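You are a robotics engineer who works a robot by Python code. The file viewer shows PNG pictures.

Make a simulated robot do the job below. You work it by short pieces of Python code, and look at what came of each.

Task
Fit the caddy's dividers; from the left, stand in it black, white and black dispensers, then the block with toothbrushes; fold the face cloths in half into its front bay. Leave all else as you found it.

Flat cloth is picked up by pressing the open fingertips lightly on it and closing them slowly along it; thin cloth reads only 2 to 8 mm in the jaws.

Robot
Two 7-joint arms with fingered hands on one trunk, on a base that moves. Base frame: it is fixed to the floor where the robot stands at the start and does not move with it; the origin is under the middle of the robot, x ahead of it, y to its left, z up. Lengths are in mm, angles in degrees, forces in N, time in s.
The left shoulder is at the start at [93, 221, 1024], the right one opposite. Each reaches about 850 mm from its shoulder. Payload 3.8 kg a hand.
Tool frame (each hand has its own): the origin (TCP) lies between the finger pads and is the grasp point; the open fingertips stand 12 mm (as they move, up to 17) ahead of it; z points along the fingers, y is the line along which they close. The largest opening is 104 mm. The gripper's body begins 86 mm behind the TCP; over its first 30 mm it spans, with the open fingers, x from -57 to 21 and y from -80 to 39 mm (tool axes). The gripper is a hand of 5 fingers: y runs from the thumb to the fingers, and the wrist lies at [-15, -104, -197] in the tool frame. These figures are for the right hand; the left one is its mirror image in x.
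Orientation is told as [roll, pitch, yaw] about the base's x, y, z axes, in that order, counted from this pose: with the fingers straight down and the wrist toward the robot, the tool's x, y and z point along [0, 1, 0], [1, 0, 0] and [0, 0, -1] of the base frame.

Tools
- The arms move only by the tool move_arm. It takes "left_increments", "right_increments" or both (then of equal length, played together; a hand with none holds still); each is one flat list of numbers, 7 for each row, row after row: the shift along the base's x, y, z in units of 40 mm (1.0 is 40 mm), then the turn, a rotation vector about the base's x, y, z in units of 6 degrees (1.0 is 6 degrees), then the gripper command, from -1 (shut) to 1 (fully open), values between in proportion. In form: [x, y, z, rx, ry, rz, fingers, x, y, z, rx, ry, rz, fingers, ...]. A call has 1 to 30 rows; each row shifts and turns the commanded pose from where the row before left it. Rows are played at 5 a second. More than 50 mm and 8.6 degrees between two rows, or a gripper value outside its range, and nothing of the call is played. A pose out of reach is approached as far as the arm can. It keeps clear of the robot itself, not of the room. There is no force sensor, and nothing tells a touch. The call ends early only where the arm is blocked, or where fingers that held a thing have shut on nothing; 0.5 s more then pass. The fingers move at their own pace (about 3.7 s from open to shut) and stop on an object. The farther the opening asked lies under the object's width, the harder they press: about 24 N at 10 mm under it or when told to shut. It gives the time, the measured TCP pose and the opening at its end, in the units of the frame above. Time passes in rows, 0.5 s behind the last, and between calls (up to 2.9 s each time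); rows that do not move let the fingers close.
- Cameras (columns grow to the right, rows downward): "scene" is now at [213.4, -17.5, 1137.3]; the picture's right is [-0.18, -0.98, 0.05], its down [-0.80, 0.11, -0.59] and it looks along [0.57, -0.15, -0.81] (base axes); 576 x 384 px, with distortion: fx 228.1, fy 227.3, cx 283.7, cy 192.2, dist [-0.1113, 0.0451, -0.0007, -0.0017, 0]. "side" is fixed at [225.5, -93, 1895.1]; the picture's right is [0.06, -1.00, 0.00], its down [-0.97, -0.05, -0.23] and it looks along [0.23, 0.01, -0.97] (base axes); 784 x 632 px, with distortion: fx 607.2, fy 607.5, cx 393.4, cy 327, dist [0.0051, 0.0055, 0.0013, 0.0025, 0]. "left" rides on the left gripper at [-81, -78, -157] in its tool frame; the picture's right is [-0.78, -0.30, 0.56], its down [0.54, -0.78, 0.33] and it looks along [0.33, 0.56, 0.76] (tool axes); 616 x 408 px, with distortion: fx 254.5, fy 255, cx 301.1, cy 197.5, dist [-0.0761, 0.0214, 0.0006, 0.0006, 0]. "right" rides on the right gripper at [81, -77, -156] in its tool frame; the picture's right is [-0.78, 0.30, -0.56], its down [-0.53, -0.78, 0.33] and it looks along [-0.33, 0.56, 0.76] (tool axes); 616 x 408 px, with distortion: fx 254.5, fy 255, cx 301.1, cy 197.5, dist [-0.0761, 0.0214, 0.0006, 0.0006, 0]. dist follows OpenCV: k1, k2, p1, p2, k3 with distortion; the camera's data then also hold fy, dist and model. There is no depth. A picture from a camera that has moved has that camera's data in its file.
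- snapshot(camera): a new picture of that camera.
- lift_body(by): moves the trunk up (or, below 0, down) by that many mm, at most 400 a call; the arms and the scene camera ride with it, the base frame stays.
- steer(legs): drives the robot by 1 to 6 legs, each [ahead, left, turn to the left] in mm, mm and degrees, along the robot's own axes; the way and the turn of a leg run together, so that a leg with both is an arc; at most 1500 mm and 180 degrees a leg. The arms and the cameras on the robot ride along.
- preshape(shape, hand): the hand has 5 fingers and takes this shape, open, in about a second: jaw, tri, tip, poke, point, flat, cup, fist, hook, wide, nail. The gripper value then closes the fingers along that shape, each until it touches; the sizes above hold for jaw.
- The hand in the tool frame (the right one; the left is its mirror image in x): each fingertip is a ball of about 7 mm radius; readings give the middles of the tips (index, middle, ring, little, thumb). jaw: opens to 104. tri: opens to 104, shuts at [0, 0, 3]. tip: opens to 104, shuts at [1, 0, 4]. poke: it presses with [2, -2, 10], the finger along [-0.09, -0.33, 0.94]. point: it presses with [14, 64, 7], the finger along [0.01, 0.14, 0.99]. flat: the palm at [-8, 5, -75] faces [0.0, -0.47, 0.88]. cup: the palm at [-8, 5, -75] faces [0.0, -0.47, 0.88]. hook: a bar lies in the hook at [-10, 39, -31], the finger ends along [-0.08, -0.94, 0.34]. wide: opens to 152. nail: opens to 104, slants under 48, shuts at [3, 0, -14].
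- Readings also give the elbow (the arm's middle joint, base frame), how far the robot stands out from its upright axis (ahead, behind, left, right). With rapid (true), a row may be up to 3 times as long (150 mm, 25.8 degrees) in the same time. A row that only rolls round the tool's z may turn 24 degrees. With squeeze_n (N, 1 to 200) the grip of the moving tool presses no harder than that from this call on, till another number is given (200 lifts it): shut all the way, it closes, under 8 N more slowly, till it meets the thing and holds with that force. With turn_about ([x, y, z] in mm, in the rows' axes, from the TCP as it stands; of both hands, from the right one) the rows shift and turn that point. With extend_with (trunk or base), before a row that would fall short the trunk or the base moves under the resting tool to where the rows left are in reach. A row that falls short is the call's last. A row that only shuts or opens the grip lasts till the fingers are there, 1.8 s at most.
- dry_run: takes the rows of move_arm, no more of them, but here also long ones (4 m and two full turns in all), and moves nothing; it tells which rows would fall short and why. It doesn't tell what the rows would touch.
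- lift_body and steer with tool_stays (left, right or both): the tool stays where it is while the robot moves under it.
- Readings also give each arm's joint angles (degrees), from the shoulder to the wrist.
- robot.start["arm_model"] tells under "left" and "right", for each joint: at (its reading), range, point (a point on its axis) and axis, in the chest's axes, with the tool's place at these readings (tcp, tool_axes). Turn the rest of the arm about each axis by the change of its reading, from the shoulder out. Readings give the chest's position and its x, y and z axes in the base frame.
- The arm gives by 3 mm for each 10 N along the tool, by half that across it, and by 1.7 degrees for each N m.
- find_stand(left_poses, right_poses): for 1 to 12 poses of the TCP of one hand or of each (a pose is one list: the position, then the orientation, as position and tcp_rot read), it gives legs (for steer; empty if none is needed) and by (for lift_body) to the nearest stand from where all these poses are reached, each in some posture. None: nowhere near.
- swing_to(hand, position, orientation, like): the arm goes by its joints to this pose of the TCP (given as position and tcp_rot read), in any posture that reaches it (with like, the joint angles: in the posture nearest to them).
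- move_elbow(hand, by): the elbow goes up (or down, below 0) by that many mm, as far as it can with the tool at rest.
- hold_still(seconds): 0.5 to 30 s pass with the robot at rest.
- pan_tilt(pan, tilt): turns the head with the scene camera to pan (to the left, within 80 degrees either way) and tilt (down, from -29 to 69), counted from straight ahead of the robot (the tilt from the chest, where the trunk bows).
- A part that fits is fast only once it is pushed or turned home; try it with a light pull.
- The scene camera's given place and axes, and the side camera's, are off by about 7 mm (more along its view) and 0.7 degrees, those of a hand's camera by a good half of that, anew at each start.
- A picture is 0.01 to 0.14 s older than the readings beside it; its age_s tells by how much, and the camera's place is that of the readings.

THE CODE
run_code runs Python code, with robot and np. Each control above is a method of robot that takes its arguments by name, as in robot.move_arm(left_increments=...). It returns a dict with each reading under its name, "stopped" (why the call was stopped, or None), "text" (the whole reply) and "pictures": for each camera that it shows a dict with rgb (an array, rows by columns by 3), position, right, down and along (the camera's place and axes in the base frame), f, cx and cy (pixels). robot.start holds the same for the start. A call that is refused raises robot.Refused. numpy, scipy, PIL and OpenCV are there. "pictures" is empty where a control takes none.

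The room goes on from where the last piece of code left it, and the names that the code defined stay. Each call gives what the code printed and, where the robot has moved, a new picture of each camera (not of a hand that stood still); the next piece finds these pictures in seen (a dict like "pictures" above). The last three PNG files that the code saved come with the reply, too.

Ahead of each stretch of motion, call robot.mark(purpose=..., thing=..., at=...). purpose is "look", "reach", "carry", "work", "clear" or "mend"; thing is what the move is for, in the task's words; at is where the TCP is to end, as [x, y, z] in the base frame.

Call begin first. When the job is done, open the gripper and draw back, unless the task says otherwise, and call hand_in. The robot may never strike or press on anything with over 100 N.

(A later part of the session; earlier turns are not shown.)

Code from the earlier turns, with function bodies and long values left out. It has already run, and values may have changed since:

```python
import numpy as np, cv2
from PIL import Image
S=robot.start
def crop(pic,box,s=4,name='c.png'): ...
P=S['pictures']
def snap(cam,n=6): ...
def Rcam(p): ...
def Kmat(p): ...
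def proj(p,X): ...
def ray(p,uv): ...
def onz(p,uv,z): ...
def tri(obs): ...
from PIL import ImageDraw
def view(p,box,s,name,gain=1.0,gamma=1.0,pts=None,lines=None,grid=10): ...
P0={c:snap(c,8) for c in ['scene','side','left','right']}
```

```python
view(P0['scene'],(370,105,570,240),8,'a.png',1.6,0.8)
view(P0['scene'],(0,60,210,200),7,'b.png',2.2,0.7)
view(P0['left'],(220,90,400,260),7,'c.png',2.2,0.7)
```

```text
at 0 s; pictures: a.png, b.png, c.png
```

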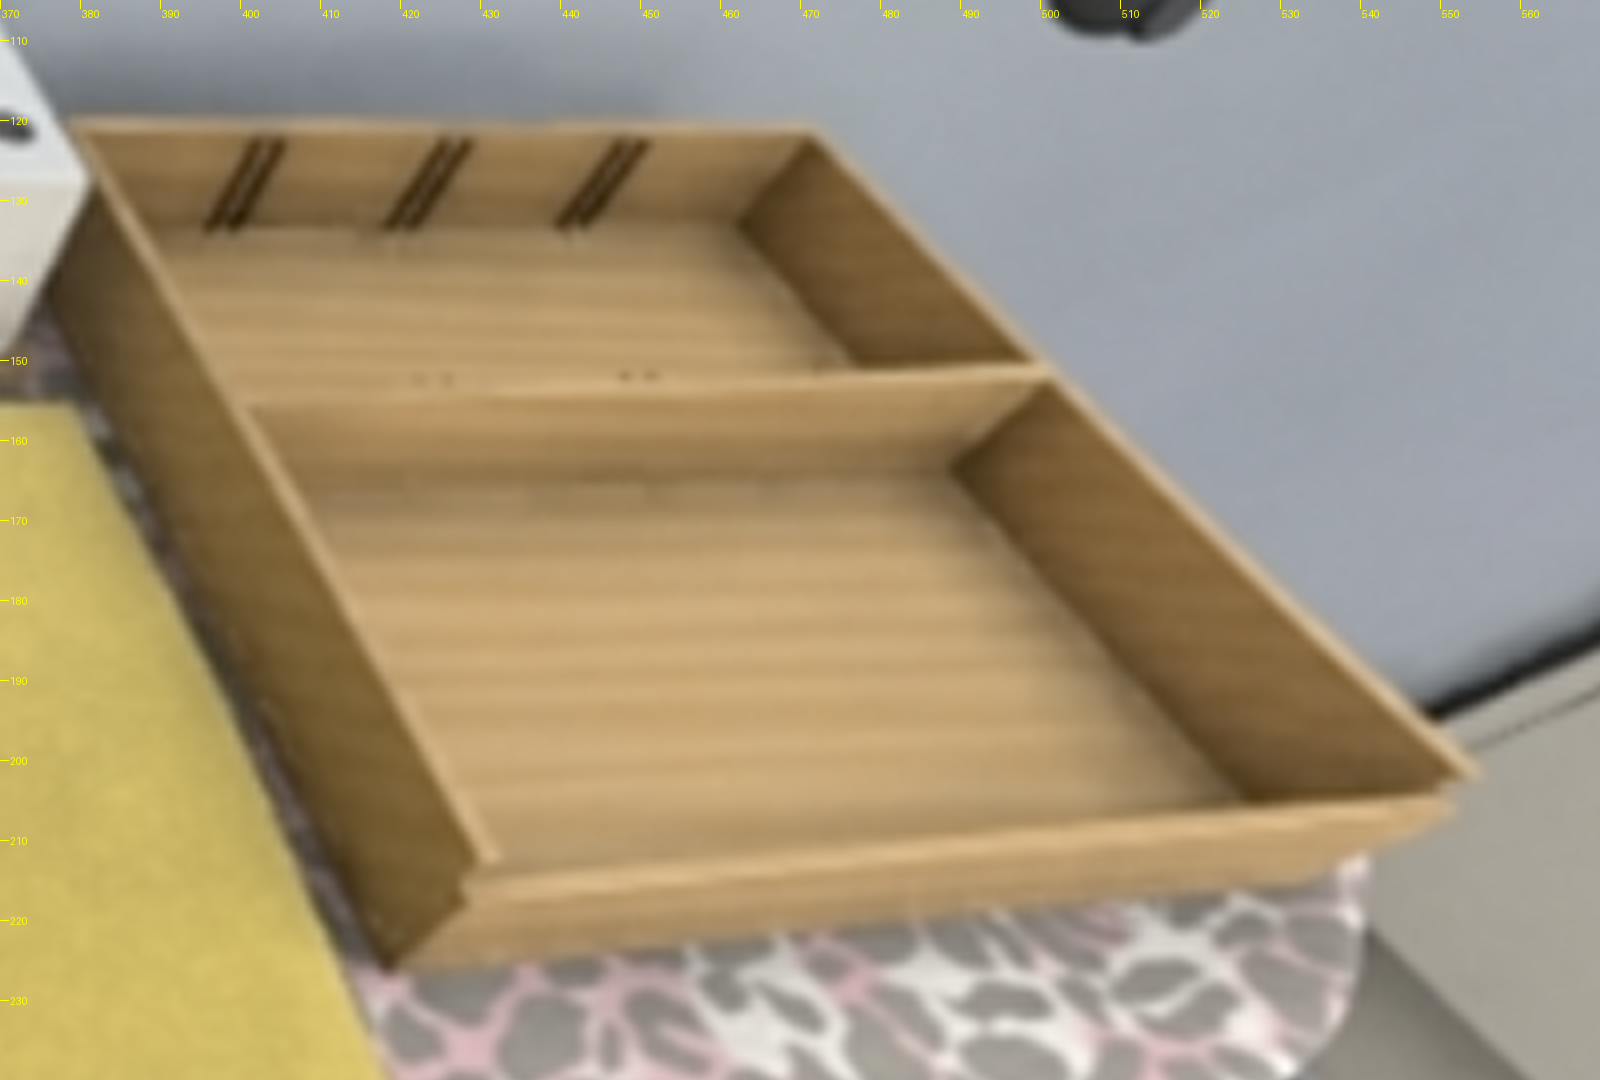

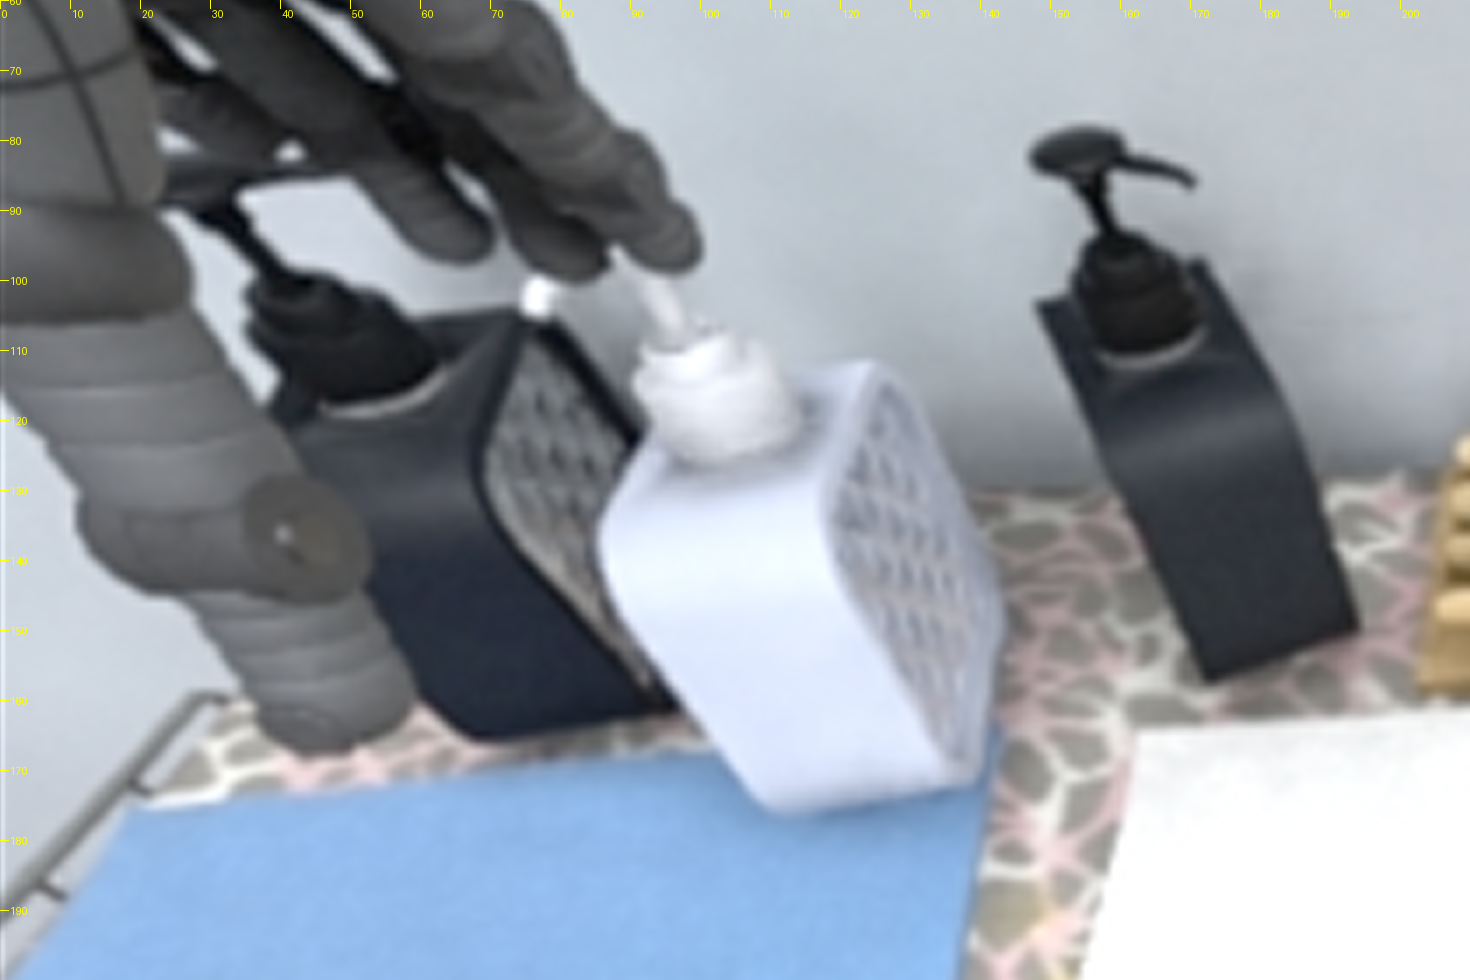

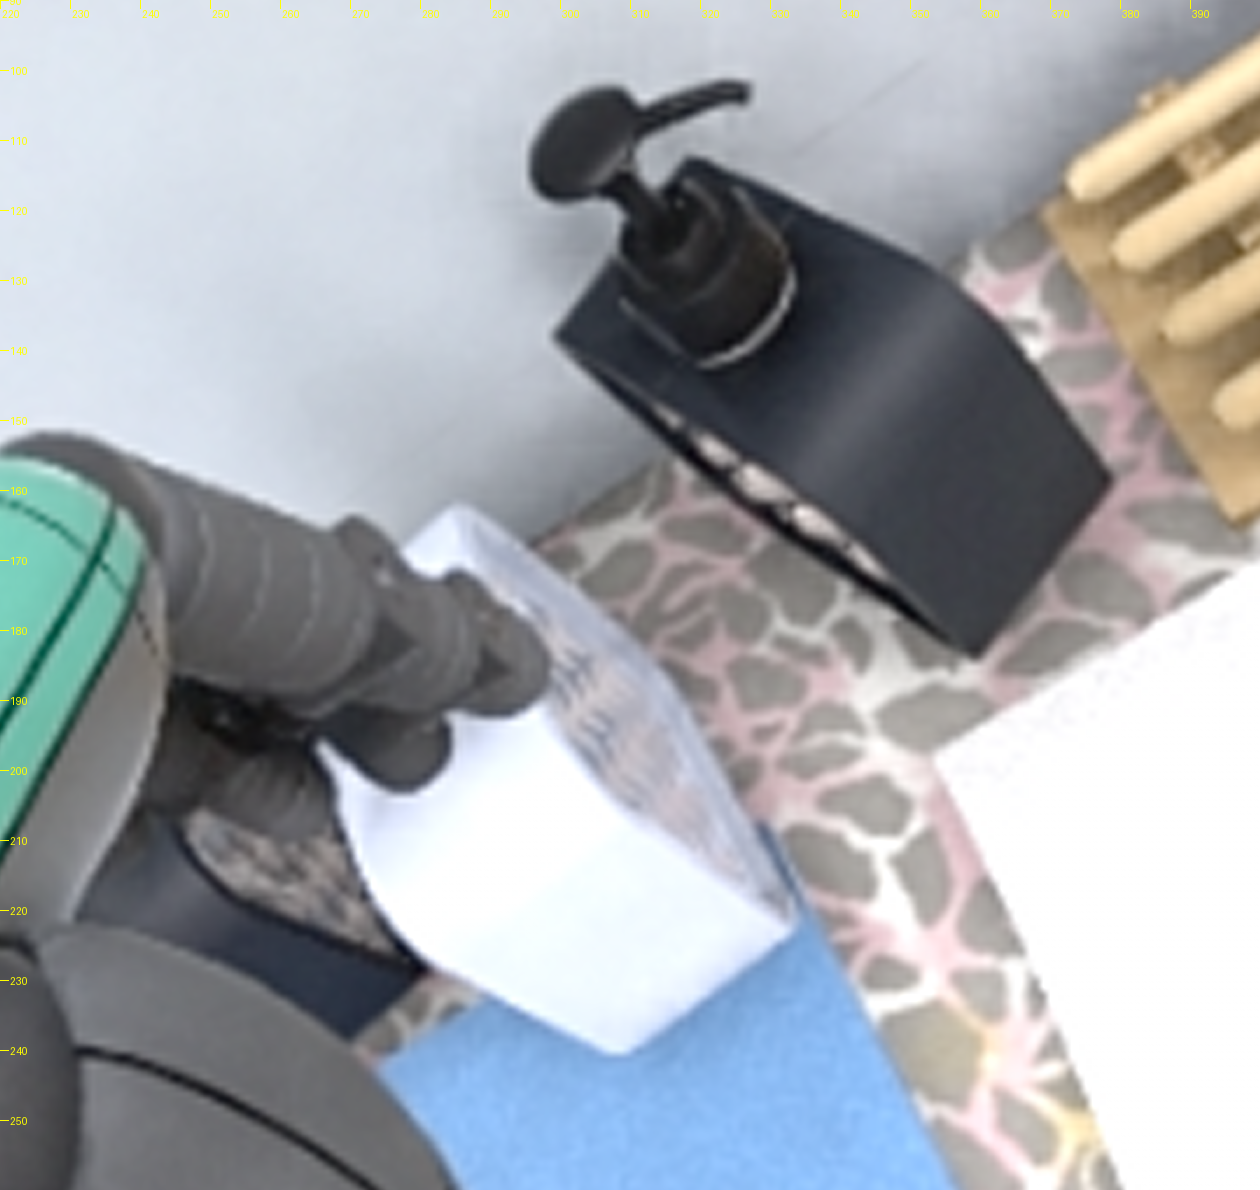

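```python
from scipy.optimize import least_squares
from scipy.spatial.transform import Rotation as Rot
np.set_printoptions(precision=1,suppress=True,linewidth=160)
OB={
'h_bl':dict(side=(513.8,231.8),scene=(351.1,107.0),right=(266.8,153.6)),
'h_br':dict(side=(531.0,233.7),scene=(363.1,107.1),right=(280.4,164.4)),
'h_fl':dict(side=(511.5,260.0),scene=(358.5,121.1),right=(253.0,174.6)),
'h_fr':dict(side=(528.8,262.0),scene=(371.0,121.0),right=(268.0,185.8)),
'B_bl':dict(side=(505.8,218.7),scene=(342.1,101.4),right=(265.6,140.0)),
'B_br':dict(side=(540.8,222.7),scene=(366.1,101.6),right=(291.8,161.6)),
'B_fl':dict(side=(501.7,271.3),scene=(354.6,127.8),right=(239.0,178.6)),
'B_fr':dict(side=(537.3,275.3),scene=(381.3,127.4),right=(270,200.6)),
'B_fl0':dict(side=(495.8,282.5),scene=(346.8,149.6),right=(225.2,192.6)),
'B_fr0':dict(side=(529.3,286.3),scene=(370.6,149.3),right=(253,212.8)),
'Y_bl':dict(side=(408,281.5),scene=(279.8,158.5),right=(135.8,141.6),left=(513.6,106)),
'Y_br':dict(side=(536.2,297),scene=(379.3,155.5),right=(254.8,225.8)),
'W_br':dict(side=(400.5,281.7),scene=(273.8,159.5),right=(127.2,136),left=(504,112.4)),
'W_bl':dict(side=(274.5,266.3),scene=(162.3,164.4),left=(353.1,197.9)),
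'C_bl':dict(side=(551.2,249.3),scene=(378.5,119.9),right=(288.4,190.4)),
'C_br':dict(side=(710.5,267.7),scene=(472.3,120.3)),
'C_mr':dict(side=(707.5,331.8),scene=(500,151.4),right=(374,318.4)),
'C_fl0':dict(side=(535.5,400.3),scene=(418.5,226.5),right=(202.4,337.6)),
'C_fr':dict(side=(710,416),scene=(555.4,201.6),right=(360,405.2)),
'b1':dict(side=(415,223.3),right=(179.6,96),left=(465.2,50),scene=(275.4,119.3)),
'b2':dict(side=(413.7,236.2),right=(170,103.8),left=(476,59),scene=(276.4,125.9)),
'b3':dict(side=(412,249.3),right=(159.8,112.2),left=(488.2,68.6),scene=(277.6,133)),
'b4':dict(side=(410.3,262.7),right=(149,121.2),left=(500.8,79),scene=(278.9,141)),
'R_fl':dict(side=(320.2,263.8),scene=(202.5,157.8),right=(39.6,62.6),left=(396,164)),
'D1l':dict(side=(430.3,258),scene=(295.4,127.8),right=(172.4,124),left=(530,42)),
'D1r':dict(side=(491.7,264.3),scene=(344.5,127.3),right=(232.4,168.4)),
'D2l':dict(side=(432.3,238.3),scene=(292.5,117.8),right=(187,111.6),left=(508.4,29.2)),
'D2r':dict(side=(493.7,245),scene=(340,117.3),right=(243,153.6)),
'D3l':dict(side=(434.2,219.5),scene=(290.4,108.5),right=(200,99.6),left=(489.2,18)),
'D3r':dict(side=(495.2,226.2),scene=(336,108.3),right=(252,141.2)),
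}
for k,o in OB.items():
    X,e=tri([(P0[c],uv) for c,uv in o.items()]); print(k,X,e)
view(P0['side'],(90,160,330,410),5,'a.png',2,0.7)
view(P0['side'],(230,360,560,450),4,'b.png',1.5,0.8)
view(P0['scene'],(0,220,450,310),3.5,'c.png',1.5,0.8)
```

```text
h_bl [ 681.6 -296.8  812.4] [array([-0.1,  1.5]), array([-0.2,  1. ]), array([ 1.6, -2.1])]
h_br [ 679.3 -329.5  812.4] [array([0. , 1.6]), array([-0.2,  1. ]), array([ 1.6, -2.1])]
h_fl [ 623.8 -293.   812.8] [array([-0. ,  1.8]), array([-0.4,  0.7]), array([ 1.8, -2. ])]
h_fr [ 621.6 -325.7  812.9] [array([0.1, 1.8]), array([-0.4,  0.7]), array([ 1.6, -2.1])]
B_bl [ 708.  -281.8  812.1] [array([0.2, 1.3]), array([-0.1,  1.1]), array([ 1.3, -2.3])]
B_br [ 702.4 -348.1  812.8] [array([0.1, 1.7]), array([-0.3,  1.1]), array([ 1.7, -2.3])]
B_fl [ 601.6 -275.1  811.4] [array([-0.1,  1.4]), array([-0.1,  0.7]), array([ 1.4, -2. ])]
B_fr [ 596.2 -340.9  813.7] [array([-0.2,  1.7]), array([-0.6,  0.4]), array([ 1.7, -1.4])]
B_fl0 [ 601.2 -274.7  742.7] [array([-0.4,  1.6]), array([-0.2,  0.4]), array([ 1.6, -1.5])]
B_fr0 [ 596.8 -341.1  741.1] [array([-0.5,  1.9]), array([-0.3,  0.4]), array([ 1.9, -1.6])]
Y_bl [ 592.5 -101.9  744.8] [array([0.2, 1.8]), array([ 1.2, -1. ]), array([ 1.2, -1.7]), array([-2.1,  2.8])]
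Y_br [ 575.  -355.9  739.6] [array([-0.1,  2.3]), array([-0.8,  0.1]), array([ 1.8, -1.5])]
W_br [591.7 -87.  745.1] [array([0.2, 1.6]), array([ 1.1, -1.2]), array([ 1.1, -1.1]), array([-2. ,  2.8])]
W_bl [612.  171.  742.1] [array([-1.9,  0.9]), array([ 2.3, -0.6]), array([-0.7,  0. ])]
C_bl [ 659.2 -375.   785.3] [array([0.3, 2.2]), array([-0.6,  0.8]), array([ 1.8, -2.3])]
C_br [ 640.9 -677.8  786.9] [array([0.5, 0.8]), array([-0.6, -0.3])]
C_mr [ 510.4 -662.8  784.1] [array([-0.7,  3. ]), array([-0.7,  0.7]), array([ 2.2, -2.6])]
C_fl0 [ 368.6 -352.8  742.6] [array([-0.7,  3.4]), array([-0.9, -1.4]), array([ 2.1, -1.8])]
C_fr [ 353.4 -654.2  788.4] [array([-1.,  3.]), array([-1.2, -0.3]), array([ 2. , -2.1])]
b1 [ 705.4 -109.   775.1] [array([0. , 1.1]), array([ 1.4, -2.5]), array([-0.6,  4.3]), array([ 1.3, -0.9])]
b2 [ 677.8 -107.3  775.2] [array([-0.2,  1.2]), array([ 1.5, -2.3]), array([-0.8,  4.1]), array([ 1.4, -0.9])]
b3 [ 649.6 -105.6  775.7] [array([-0.1,  1.4]), array([ 1.5, -2.2]), array([-1.3,  4. ]), array([ 1.4, -1. ])]
b4 [ 621.9 -103.9  775.3] [array([0. , 1.4]), array([ 1.4, -1.7]), array([-1.6,  4.2]), array([ 1.4, -1.4])]
R_fl [622.6  78.9 740.1] [array([-1.3,  1.2]), array([ 2.1, -0.6]), array([ 0.9, -0.9]), array([-1.1,  1.2])]
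D1l [ 621.5 -140.8  809.9] [array([0. , 1.3]), array([ 1.4, -0.8]), array([ 1.4, -2.7]), array([-1.4,  4.6])]
D1r [ 618.  -258.   801.3] [array([0.1, 1.5]), array([-0.2,  0.6]), array([ 1.4, -1.9])]
D2l [ 661.8 -143.2  807.5] [array([0.1, 1.5]), array([ 1.6, -0.6]), array([ 1.5, -3.4]), array([-1.5,  4.9])]
D2r [ 657.6 -260.7  800.8] [array([-0.2,  1.3]), array([-0.2,  0.7]), array([ 1.5, -1.7])]
D3l [ 701.1 -145.5  806.8] [array([0.2, 1.4]), array([ 1.3, -0.4]), array([ 1.5, -3.3]), array([-0.9,  4.6])]
D3r [ 696.1 -263.   800.2] [array([-0.2,  1.6]), array([-0.2,  1. ]), array([ 1.8, -2.1])]
at 0 s; pictures: a.png, b.png, c.png
```

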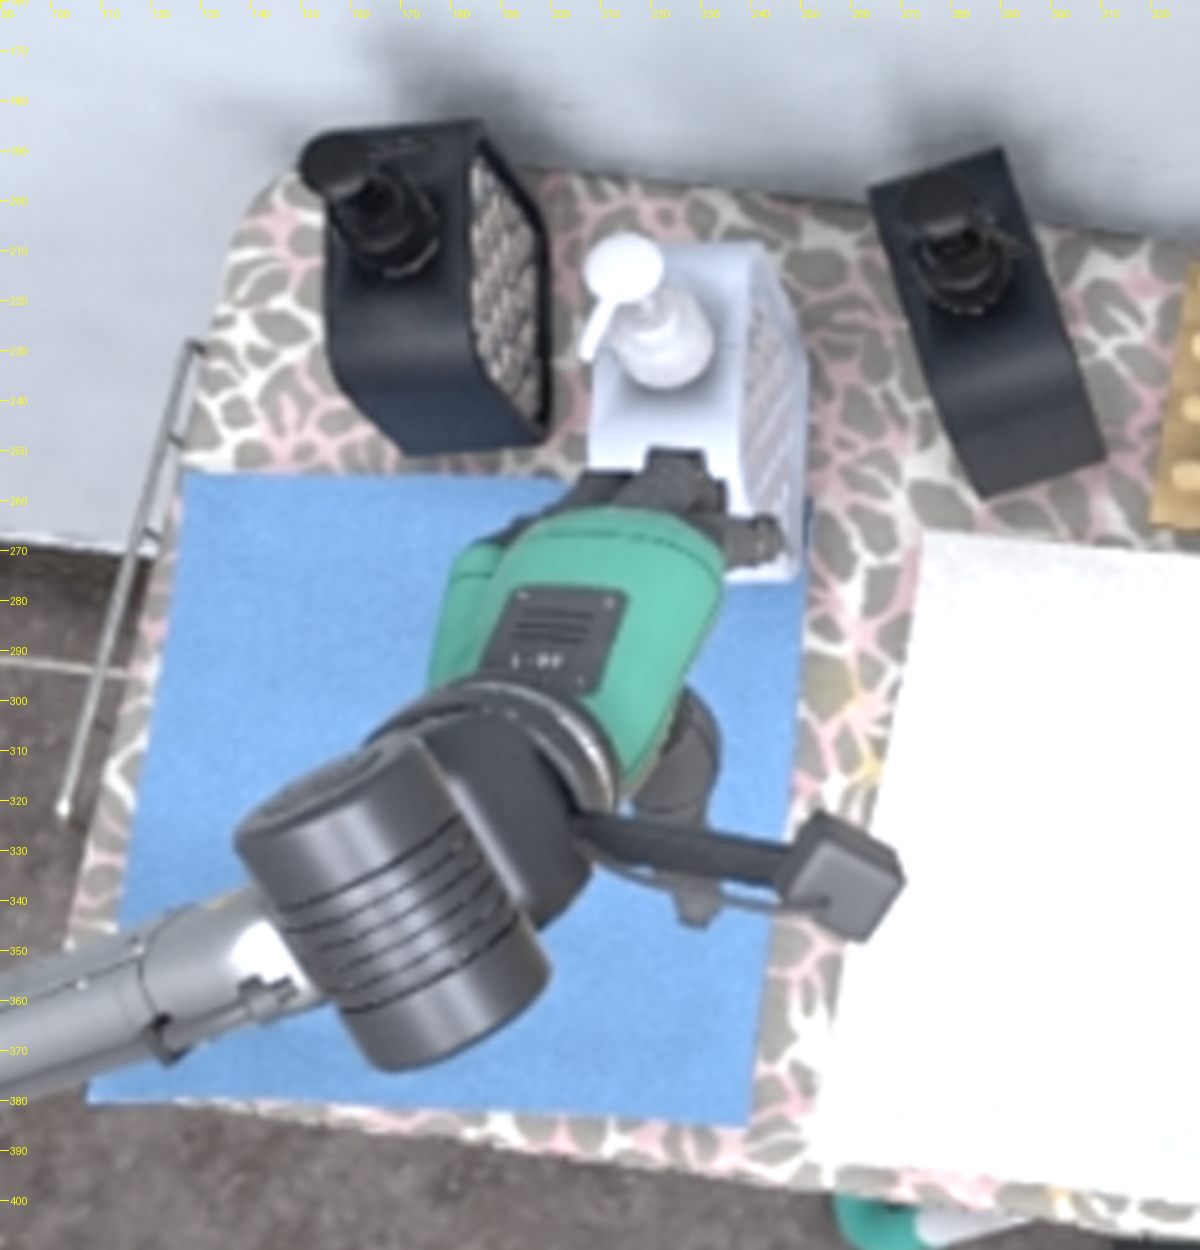

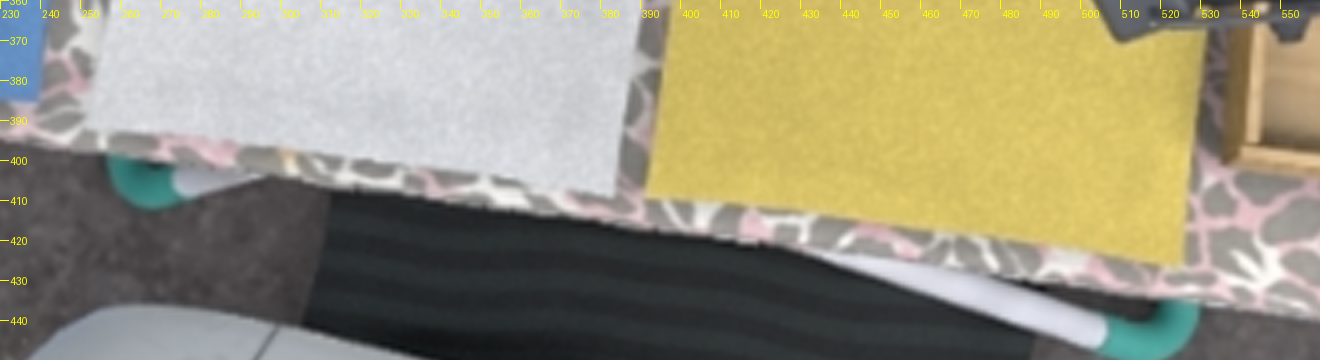

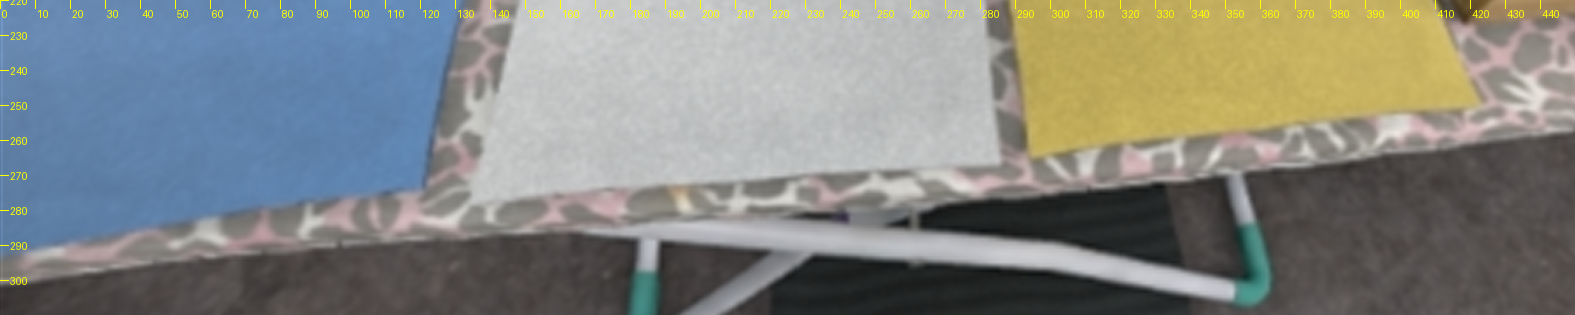

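```python
OB.update({
'Y_fl':dict(side=(391.5,409.3),scene=(294.3,265.7)),
'Y_fr':dict(side=(525.8,426.5),scene=(424.3,249.7)),
'W_fr':dict(side=(383.8,408.8),scene=(286,266.6)),
'W_fl':dict(side=(251.8,392),scene=(134.3,278)),
'L_fr':dict(side=(239.6,385.2),scene=(121.1,273.7)),
'L_bl':dict(side=(126.8,254.8),scene=(18.3,176)),
'L_br':dict(side=(252.2,259.4),left=(329.7,207.4)),
'K1_fl0':dict(side=(286.6,259.8),scene=(172.6,157.6),left=(359.6,184)),
'K1_fr0':dict(side=(311.6,252),scene=(194.3,149.9),left=(379,158.6)),
'K1_bl':dict(side=(263.4,197.6),scene=(147.7,103.1),left=(298.9,137.9)),
'K1_br':dict(side=(290.6,189.2),scene=(171.4,96.7),left=(318.3,112)),
'K1_top':dict(side=(278,200.4),scene=(154,81.3),left=(303,110)),
'crackL':dict(side=(387.5,199.7),scene=(250.2,103.4),left=(416.6,52.6),right=(165,55.4)),
})
def adj(p,d):
    q=dict(p); R=Rcam(p)@Rot.from_rotvec(np.radians(d[3:6])).as_matrix().T
    q['position']=p['position']+d[:3]; q['right'],q['down'],q['along']=R; return q
cams=['side','scene','left','right']
sig={'side':(6,0.5),'scene':(6,0.5),'left':(3.5,0.4),'right':(3.5,0.4)}
names=list(OB)
X0=np.array([tri([(P0[c],uv) for c,uv in OB[k].items()])[0] for k in names])
levels=[['Y_bl','Y_br','W_br','W_bl','Y_fl','Y_fr','W_fr','W_fl','L_fr','L_bl','L_br'],['h_bl','h_br','h_fl','h_fr','B_bl','B_br','B_fl','B_fr'],['b1','b2','b3','b4'],['C_bl','C_br','C_mr','C_fr'],['D1l','D1r','D2l','D2r','D3l','D3r']]
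def res(v):
    r=[];Q={}
    for i,c in enumerate(cams):
        d=v[6*i:6*i+6];Q[c]=adj(P0[c],d);r+=list(d[:3]/sig[c][0])+list(d[3:]/sig[c][1])
    X=v[24:].reshape(-1,3)
    for c in cams:
        ids=[j for j,k in enumerate(names) if c in OB[k]]
        r+=list(((proj(Q[c],X[ids])-np.array([OB[names[j]][c] for j in ids]))/0.4).ravel())
    for L in levels:
        z=np.array([X[names.index(k),2] for k in L]); r+=list((z-z.mean())/0.7)
    return np.array(r)
sol=least_squares(res,np.r_[np.zeros(24),X0.ravel()],loss='soft_l1')
v=sol.x; Q0={c:adj(P0[c],v[6*i:6*i+6]) for i,c in enumerate(cams)}
for i,c in enumerate(cams): print(c,np.round(v[6*i:6*i+6],2).tolist())
XX={k:v[24:].reshape(-1,3)[j] for j,k in enumerate(names)}
for k in names: print(k,XX[k],[np.round(proj(Q0[c],XX[k])[0]-uv,1).tolist() for c,uv in OB[k].items()])
```

```text
side [-0.01, -0.5, 1.8, 0.03, 0.38, 0.24]
scene [5.88, -0.53, -0.56, -0.27, 0.27, -0.14]
left [1.31, -1.24, -8.06, 0.39, 0.12, -0.32]
right [-4.07, 1.69, 4.72, -0.39, -0.48, 0.75]
h_bl [ 673.8 -292.7  821.7] [[-0.1, 0.0], [-0.0, 0.1], [0.1, -0.0]]
h_br [ 671.9 -325.1  821.7] [[-0.0, -0.0], [0.0, 0.0], [0.0, -0.0]]
h_fl [ 617.2 -289.4  821.7] [[-0.0, 0.1], [-0.1, 0.0], [0.1, -0.1]]
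h_fr [ 615.4 -321.7  821.7] [[0.1, 0.0], [0.1, 0.0], [-0.1, -0.1]]
B_bl [ 699.4 -277.7  821.7] [[0.2, 0.0], [-0.0, 0.1], [-0.1, -0.1]]
B_br [ 695.1 -343.4  821.8] [[0.0, 0.0], [-0.1, 0.2], [0.1, -0.0]]
B_fl [ 594.5 -271.8  821.5] [[0.0, -0.1], [0.5, -0.1], [-0.2, -0.1]]
B_fr [ 590.9 -337.2  821.8] [[-0.1, -0.3], [-0.0, -0.1], [-0.0, 0.6]]
B_fl0 [ 594.3 -271.5  753.6] [[-0.1, -0.2], [0.1, -0.1], [-0.1, 0.2]]
B_fr0 [ 590.9 -337.3  751.2] [[-0.3, -0.1], [0.1, 0.0], [0.2, 0.2]]
Y_bl [ 587.2 -100.   748.9] [[0.2, 0.0], [-0.2, 0.2], [-0.3, -0.1], [0.0, -0.4]]
Y_br [ 570.1 -352.1  749.2] [[0.1, 0.0], [-0.4, -0.3], [0.0, 0.3]]
W_br [586.3 -85.3 749.2] [[0.2, -0.3], [-0.3, -0.0], [-0.3, 0.5], [-0.0, -0.1]]
W_bl [603.4 167.2 749.4] [[0.1, -0.2], [0.1, 0.4], [-0.1, 0.1]]
C_bl [ 653.9 -370.8  792.9] [[0.3, 0.1], [-0.5, 0.3], [0.1, -0.1]]
C_br [ 635.  -671.3  792.8] [[0.0, -0.0], [-0.0, 0.1]]
C_mr [ 509.  -658.1  792.3] [[-0.3, 0.0], [0.4, -0.0], [0.3, -0.2]]
C_fl0 [ 366.9 -352.4  747.1] [[0.0, 0.6], [0.1, -0.1], [0.0, -0.3]]
C_fr [ 353.9 -653.9  792.7] [[0.1, -0.2], [0.1, 0.0], [-0.3, 0.0]]
b1 [ 697.6 -106.8  780.2] [[0.1, -0.0], [0.0, 0.1], [0.0, 0.3], [-0.0, -0.4]]
b2 [ 670.6 -105.1  780.1] [[-0.2, -0.0], [0.1, 0.0], [0.1, 0.1], [0.0, -0.3]]
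b3 [ 643.1 -103.5  780.2] [[-0.1, 0.1], [0.1, 0.1], [-0.0, 0.1], [0.0, -0.2]]
b4 [ 615.9 -101.8  780.1] [[0.0, -0.1], [-0.0, 0.1], [0.1, 0.2], [-0.0, -0.6]]
R_fl [613.2  77.  749.6] [[-0.1, 0.1], [0.1, -0.1], [-0.0, 0.1], [-0.1, 0.0]]
D1l [ 617.1 -138.5  811.1] [[-0.1, -0.4], [0.1, 0.6], [0.1, -0.0], [0.1, 0.2]]
D1r [ 610.9 -254.8  810.6] [[0.2, -0.1], [0.0, 0.0], [-0.2, -0.0]]
D2l [ 655.7 -140.8  810.5] [[0.1, 0.2], [0.4, 0.3], [0.0, -0.6], [-0.1, -0.1]]
D2r [ 649.7 -257.1  810.7] [[-0.1, -0.1], [-0.0, -0.1], [0.0, 0.2]]
D3l [ 694.1 -142.8  810.3] [[0.1, 0.3], [0.0, 0.3], [-0.0, -0.3], [-0.1, -0.3]]
D3r [ 687.1 -259.2  810.5] [[-0.1, 0.3], [-0.2, -0.0], [0.4, -0.1]]
Y_fl [333.9 -81.9 749. ] [[-0.2, 0.3], [0.1, -0.3]]
Y_fr [ 317.6 -334.7  749.4] [[0.3, 0.1], [-0.5, 0.0]]
W_fr [334.3 -67.4 749.1] [[-0.2, 0.1], [0.1, -0.1]]
W_fl [351.4 184.4 749.3] [[-0.1, -0.2], [0.1, 0.1]]
L_fr [362.4 208.3 749. ] [[0.3, 0.1], [-0.3, -0.1]]
L_bl [610.  465.4 749.3] [[0.0, -0.2], [-0.0, 0.2]]
L_br [614.1 213.3 749.1] [[0.1, 0.4], [-0.2, -0.2]]
K1_fl0 [615.5 143.7 756.5] [[-0.2, -0.0], [-0.1, 0.1], [0.2, -0.2]]
K1_fr0 [634.3  94.8 758. ] [[0.1, -0.1], [0.1, -0.4], [0.0, 0.5]]
K1_bl [706.2 181.3 842.7] [[-0.0, -0.0], [-0.2, 0.2], [0.1, -0.2]]
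K1_br [726.1 131.5 842.8] [[0.2, 0.0], [0.1, -0.1], [-0.1, 0.2]]
K1_top [672.4 138.1 908.5] [[-0.1, -0.1], [-0.1, -0.0], [0.2, -0.0]]
crackL [732.1 -49.3 806.8] [[-0.6, -0.0], [0.7, -0.1], [-0.0, -0.0], [0.0, 0.1]]
at 0 s; pictures: none, as the robot has not moved
```

```python
R0=np.array([[0,1,0],[1,0,0],[0,0,-1.]]).T   # columns: tool x,y,z
def Rtool(rpy): return Rot.from_euler('xyz',rpy,degrees=True).as_matrix()@R0
def rpy_of(R): return Rot.from_matrix(R@R0.T).as_euler('xyz',degrees=True)
def tips(st,h):
    R=Rtool(st[h+'_tcp_rot']); return np.array(st[h+'_position'])+np.array(st[h+'_fingertips'])@R.T
def ballring(p,X,r=7):
    d=X-p['position'];d/=np.linalg.norm(d);a=np.cross(d,[0.3,0.2,1]);a/=np.linalg.norm(a);b=np.cross(d,a)
    return proj(p,[X+r*(a*np.cos(t)+b*np.sin(t)) for t in np.linspace(0,2*np.pi,20)])
TL,TR=tips(S,'left'),tips(S,'right')
view(P0['right'],(240,140,400,350),5,'a.png',2,0.7,lines=[ballring(P0['right'],X) for X in TR])
view(P0['left'],(220,140,380,350),5,'b.png',2,0.7,lines=[ballring(P0['left'],X) for X in TL])
view(Q0['scene'],(0,0,576,200),3,'c.png',2,0.7,lines=[ballring(Q0['scene'],X) for X in np.r_[TL,TR]],grid=20)
for z in [0,60,80,100]:
    print(z,[onz(Q0['side'],uv,z) for uv in [(5,259),(110,269),(745,345),(780,347)]])
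for h in ['left','right']:
    R=Rtool(S[h+'_tcp_rot']);p=P0[h]
    print(h,R.T@(p['position']-S[h+'_position']),np.round(Rcam(p)@R,3).tolist())
```

```text
0 [array([ 822.5, 1229.6,    0. ]), array([808.4, 877.7,   0. ]), array([  676.6, -1178.9,    -0. ]), array([  676.9, -1287.6,     0. ])]
60 [array([ 803.6, 1187.7,   60. ]), array([790. , 846.9,  60. ]), array([  662.4, -1144.6,    60. ]), array([  662.6, -1249.8,    60. ])]
80 [array([ 797.3, 1173.8,   80. ]), array([783.8, 836.7,  80. ]), array([  657.6, -1133.1,    80. ]), array([  657.8, -1237.2,    80. ])]
100 [array([ 791. , 1159.8,  100. ]), array([777.7, 826.5, 100. ]), array([  652.8, -1121.7,   100. ]), array([  653.1, -1224.6,   100. ])]
left [ -81.3  -78.1 -156.1] [[-0.776, -0.297, 0.556], [0.535, -0.777, 0.332], [0.334, 0.555, 0.762]]
right [  80.5  -76.3 -155.4] [[-0.776, 0.296, -0.556], [-0.535, -0.777, 0.332], [-0.334, 0.555, 0.762]]
at 0 s; pictures: a.png, b.png, c.png
```

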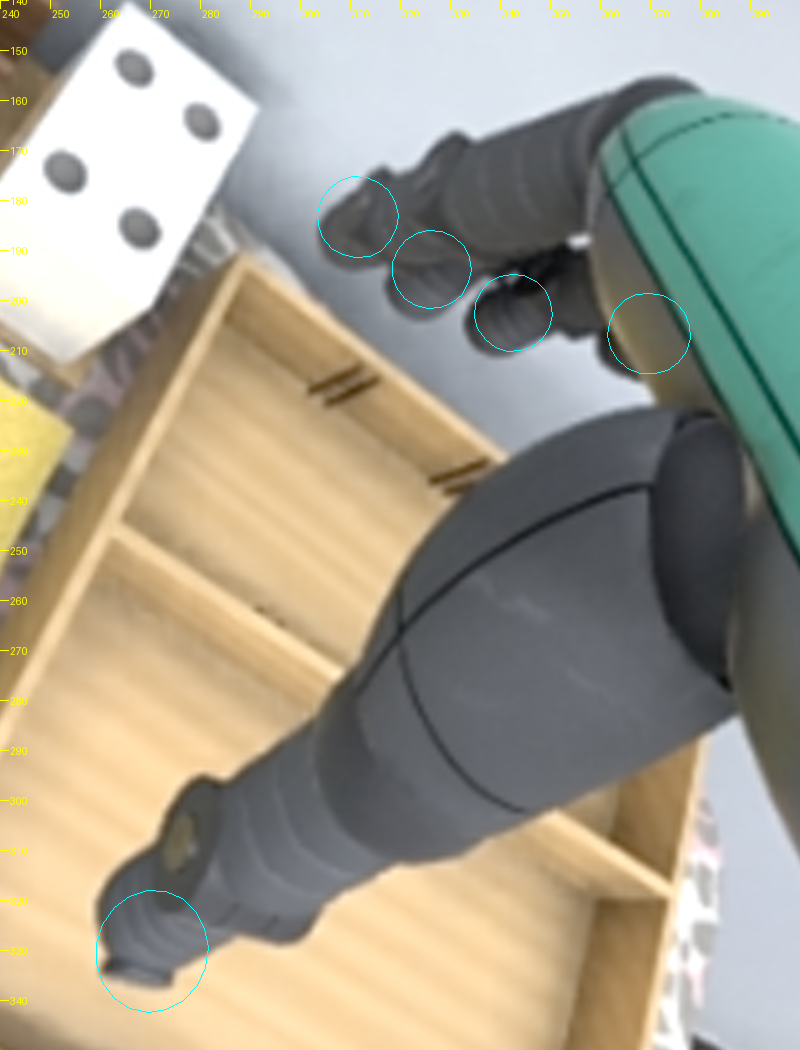

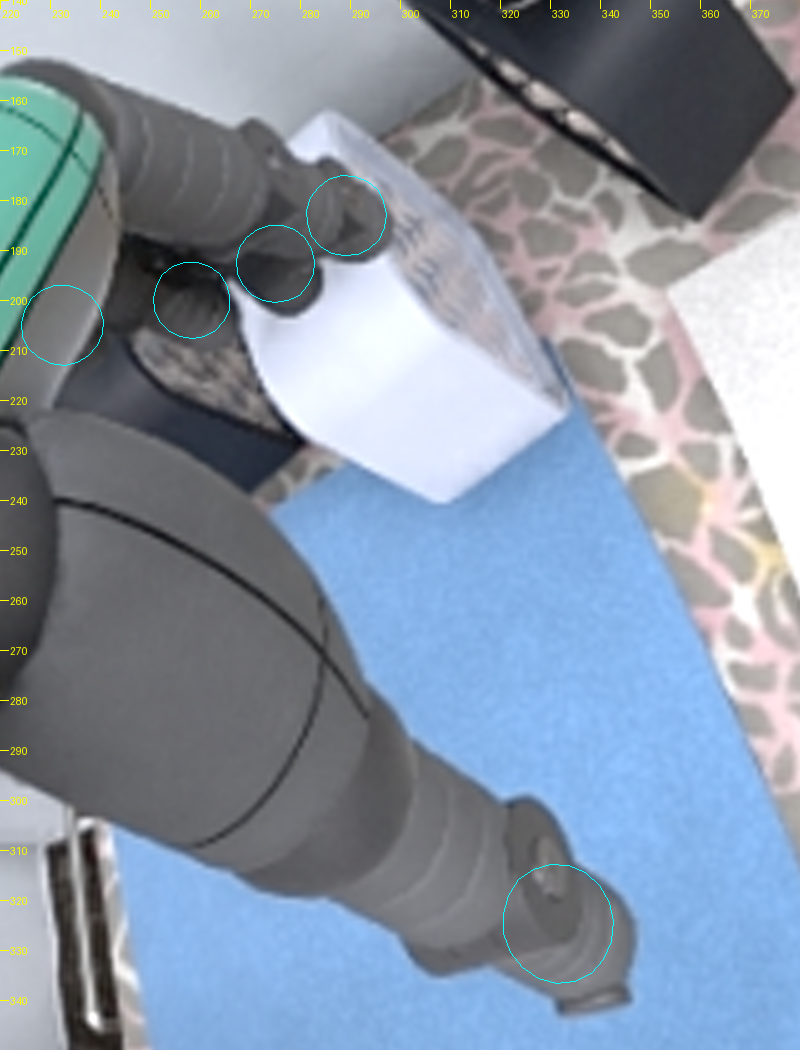

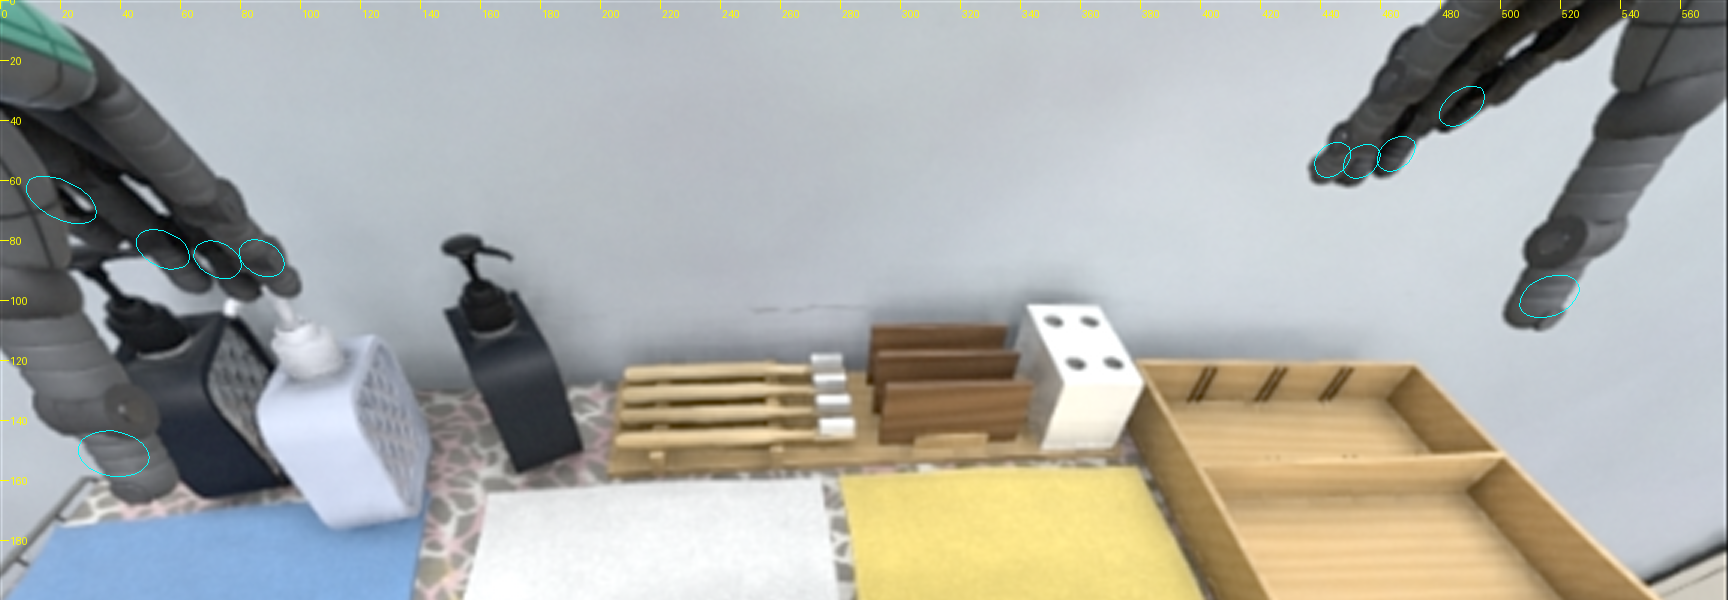

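```python
import time
from scipy.spatial.transform import Slerp
from scipy.interpolate import CubicSpline, PchipInterpolator
TH=np.radians(-3.5); U=np.array([np.cos(TH),np.sin(TH),0]); V=np.array([-np.sin(TH),np.cos(TH),0]); Z=np.array([0,0,1.])
def T(u,v,z): return u*U+v*V+z*Z
def toT(X): X=np.array(X,float); return np.stack([X@U,X@V,X@Z],-1)
ST=S
CMD={h:dict(p=np.array(S[h+'_position'],float),R=Rtool(S[h+'_tcp_rot']),g=1.0) for h in ['left','right']}
def G(w): return float(np.clip(w/52-1,-1,1))
def sync(hs=('left','right')):
    for h in hs: CMD[h]['p']=np.array(ST[h+'_position'],float); CMD[h]['R']=Rtool(ST[h+'_tcp_rot'])
def asR(o): o=np.array(o,float); return o if o.shape==(3,3) else Rtool(o)
def plan(h,wps,n=None,vmax=40,wmax=7.5,start=None,ease=0.3,g=None,nmin=2):
    """smooth path through waypoints [(pos,rot)], returns list of (p,R)"""
    s0=start or CMD[h]
    Ps=[s0['p']]+[np.array(w[0],float) for w in wps]; Rs=[s0['R']]
    for w in wps: Rs.append(Rs[-1] if w[1] is None else asR(w[1]))
    d=[max(np.linalg.norm(Ps[i+1]-Ps[i])/vmax,np.degrees(Rot.from_matrix(Rs[i+1]@Rs[i].T).magnitude())/wmax,1e-3) for i in range(len(wps))]
    t=np.r_[0,np.cumsum(d)]
    f=PchipInterpolator(t,np.array(Ps),axis=0) if len(Ps)>2 else (lambda x: Ps[0]+(Ps[1]-Ps[0])*x/t[-1])
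    sl=Slerp(t,Rot.from_matrix(np.array(Rs)))
    N=n or max(nmin,int(np.ceil(t[-1]/(1-ease)*1.02)))
    while True:
        x=(np.arange(N)+0.5)/N
        w=np.minimum(1,np.minimum(x,1-x)/max(ease,1e-6)) if ease>0 else np.ones(N)
        s=np.clip(np.cumsum(w)/w.sum()*t[-1],0,t[-1])
        out=[(np.array(f(a)),sl(a).as_matrix()) for a in s]
        pp=[(Ps[0],Rs[0])]+out
        if n or all(np.linalg.norm(pp[i+1][0]-pp[i][0])<49 and np.degrees(Rot.from_matrix(pp[i+1][1]@pp[i][1].T).magnitude())<8.5 for i in range(N)): return out
        N+=1
def rows(h,path,g=None,start=None):
    s0=start or CMD[h]; p,R=s0['p'],s0['R']; out=[]
    gs=[s0['g']]*len(path) if g is None else (list(g) if np.ndim(g) else [g]*len(path))
    for (q,Q),gg in zip(path,gs):
        out+=list((q-p)/40)+list(np.degrees(Rot.from_matrix(Q@R.T).as_rotvec())/6)+[float(gg)]; p,R=q,Q
    return [float(x) for x in out],gs[-1]
def show(r,hs=('left','right')):
    print('t',r['time_s'],'stopped',r['stopped'],'base',r['robot x, y, heading'],'chest',r['chest position'])
    for h in hs:
        print(h,r[h+'_position'],r[h+'_tcp_rot'],'w',r[h+'_width'],'err',np.array(r[h+'_position'])-CMD[h]['p'],'q',r[h+'_joint angles'],'elb',r[h+'_elbow'])
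def run(left=None,right=None,gl=None,gr=None,dry=False,**kw):
    global ST
    a={};fin={}
    for h,path,g in (('left',left,gl),('right',right,gr)):
        if path is not None:
            a[h+'_increments'],ge=rows(h,path,g); fin[h]=dict(p=path[-1][0].copy(),R=path[-1][1].copy(),g=ge)
    if dry:
        r=robot.dry_run(**a); print(r['text']); return r
    r=robot.move_arm(**a,**kw); ST=r; CMD.update(fin); show(r,list(fin))
    if r['stopped']: print(r['text']); sync(list(fin))
    return r
def hold(h,n): return [(CMD[h]['p'].copy(),CMD[h]['R'].copy())]*n
for k in ['D1l','D1r','D2l','D2r','D3l','D3r','B_bl','B_fr','C_bl','C_br','C_mr','C_fl0','C_fr','b1','b4','K1_top','crackL']: print(k,toT(XX[k]))
p=plan('right',[((614,-197,860),(0,0,-3.3)),((614,-197,800),None),((614,-197,880),None),((585,-445,880),(0,0,86.5)),((585,-445,800),None)],n=28,ease=0)
run(right=p,dry=True)
p=plan('right',[((614,-197,880),(0,0,-3.3)),((575,-590,880),(0,0,86.5)),((575,-590,800),None)],n=28,ease=0)
run(right=p,dry=True);
```

```text
D1l [ 624.4 -100.6  811.1]
D1r [ 625.3 -217.1  810.6]
D2l [ 663.1 -100.5  810.5]
D2r [ 664.2 -217.   810.7]
D3l [ 701.5 -100.1  810.3]
D3r [ 701.7 -216.8  810.5]
B_bl [ 715.  -234.5  821.7]
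B_fr [ 610.4 -300.5  821.8]
C_bl [ 675.4 -330.2  792.9]
C_br [ 674.8 -631.3  792.8]
C_mr [ 548.2 -625.8  792.3]
C_fl0 [ 387.8 -329.3  747.1]
C_fr [ 393.2 -631.1  792.7]
b1 [702.9 -64.  780.2]
b4 [620.9 -64.  780.1]
K1_top [662.7 178.9 908.5]
crackL [733.7  -4.5 806.8]
every row is in reach
right fingertips at the last pose, as now bent (base frame): [[582.0, -387.0, 797.0], [599.0, -387.0, 796.0], [616.0, -388.0, 800.0], [631.0, -391.0, 819.0], [581.0, -504.0, 798.0]]
right hand would fall short: row 22, 23, 24, 25 (row 22: the arm is stretched; short by 13.0 mm and 3.0 degrees; no clear posture reaches the last pose from here; it does with the base 200.0 mm ahead and 0.0 to the left; it does with the tool turned by [-22.0, -20.0, 0.0] degrees about the base axes; with extend_with the robot looks for a place from which the rows are in reach)
right fingertips at the last pose, as now bent (base frame): [[572.0, -532.0, 797.0], [589.0, -532.0, 796.0], [606.0, -533.0, 800.0], [621.0, -536.0, 819.0], [571.0, -649.0, 798.0]]
at 0 s; pictures: scene, side
```

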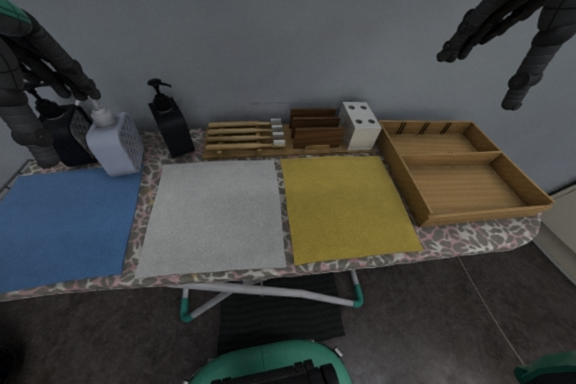

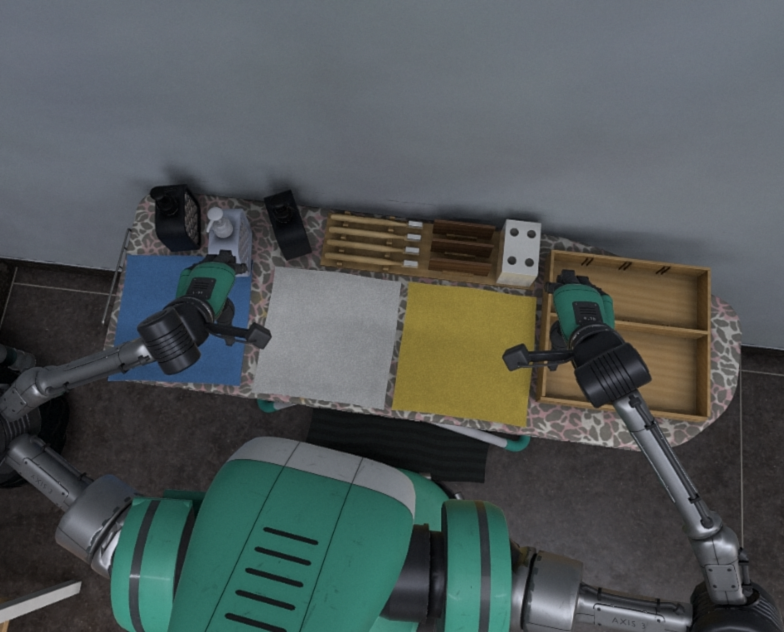

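```python
AM=S['arm_model']
def fk(h,q,st=None,full=False):
    st=st or ST; m=AM[h]; R=np.eye(3); t=np.zeros(3); pts=[]
    for i in range(7):
        a=np.array(m['axis'][i]);a=a/np.linalg.norm(a);c=np.array(m['point'][i]); pts.append(R@c+t)
        Ri=Rot.from_rotvec(a*np.radians(q[i]-m['at'][i])).as_matrix()
        t=t+R@(c-Ri@c); R=R@Ri
    C=np.array(st['chest axes']).T; c0=np.array(st['chest position'])
    p=c0+C@(R@np.array(m['tcp'])+t); Rt=C@R@np.array(m['tool_axes']).T
    return (p,Rt,[c0+C@x for x in pts]) if full else (p,Rt)
def ik(h,p,R,q0,st=None,w=0.02):
    lo,hi=np.array(AM[h]['range']).T
    def f(q):
        a,B=fk(h,q,st); return np.r_[a-p,3*np.degrees(Rot.from_matrix(B@R.T).as_rotvec()),w*(q-q0)]
    s=least_squares(f,np.clip(q0,lo+3.1,hi-3.1),bounds=(lo+3,hi-3)); return s.x,np.linalg.norm(s.fun[:6])
print(fk('right',S['right_joint angles'])[0])
for y in (-445,-520,-592):
    p=plan('right',[((614,-197,880),(0,0,-3.3)),((580,y,880),(0,0,-93.5)),((580,y,795),None)],n=28,ease=0)
    run(right=p,dry=True)
    q=np.array(S['right_joint angles'])
    for a,B in p[1::2]: q,e=ik('right',a,B,q)
    print(q,e)
for uv,z in [((265,406),15),((520,442),15),((400,463),150),((440,480),200),((290,437),1200),((400,419),747)]: print(uv,onz(Q0['side'],uv,z))
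for uv,z in [((270,343),200),((270,343),300),((188,318),15),((358,303),15)]: print(uv,onz(Q0['scene'],uv,z))
```

```text
[ 443.7 -311.3 1026.6]
every row is in reach
right fingertips at the last pose, as now bent (base frame): [[582.0, -503.0, 792.0], [565.0, -503.0, 791.0], [548.0, -502.0, 795.0], [533.0, -499.0, 814.0], [584.0, -386.0, 793.0]]
[-32.4 142.4  18.9  86.2  95.2 -73.5 124.5] 0.001684204997609463
every row is in reach
right fingertips at the last pose, as now bent (base frame): [[582.0, -578.0, 792.0], [565.0, -578.0, 791.0], [548.0, -577.0, 795.0], [533.0, -574.0, 814.0], [584.0, -461.0, 793.0]]
[-32.7 137.6  14.9  78.8  94.1 -69.4 115.2] 0.0016648993978307656
every row is in reach
right fingertips at the last pose, as now bent (base frame): [[582.0, -650.0, 792.0], [565.0, -650.0, 791.0], [548.0, -649.0, 795.0], [533.0, -646.0, 814.0], [584.0, -533.0, 793.0]]
[-36.2 133.9  13.9  67.7  95.1 -65.7 104.5] 0.001548965047324113
(265, 406) [390.8 316.1  15. ]
(520, 442) [ 329.2 -470.8   15. ]
(400, 463) [ 243.3 -109.   150. ]
(440, 480) [ 204.7 -219.1  200. ]
(290, 437) [ 253.7   26.1 1200. ]
(400, 419) [317.5 -99.2 747. ]
(270, 343) [233.3 -29.7 200. ]
(270, 343) [231.8 -28.5 300. ]
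(188, 318) [389.6 308.1  15. ]
(358, 303) [ 319.5 -462.5   15. ]
at 0 s; pictures: scene, side
```

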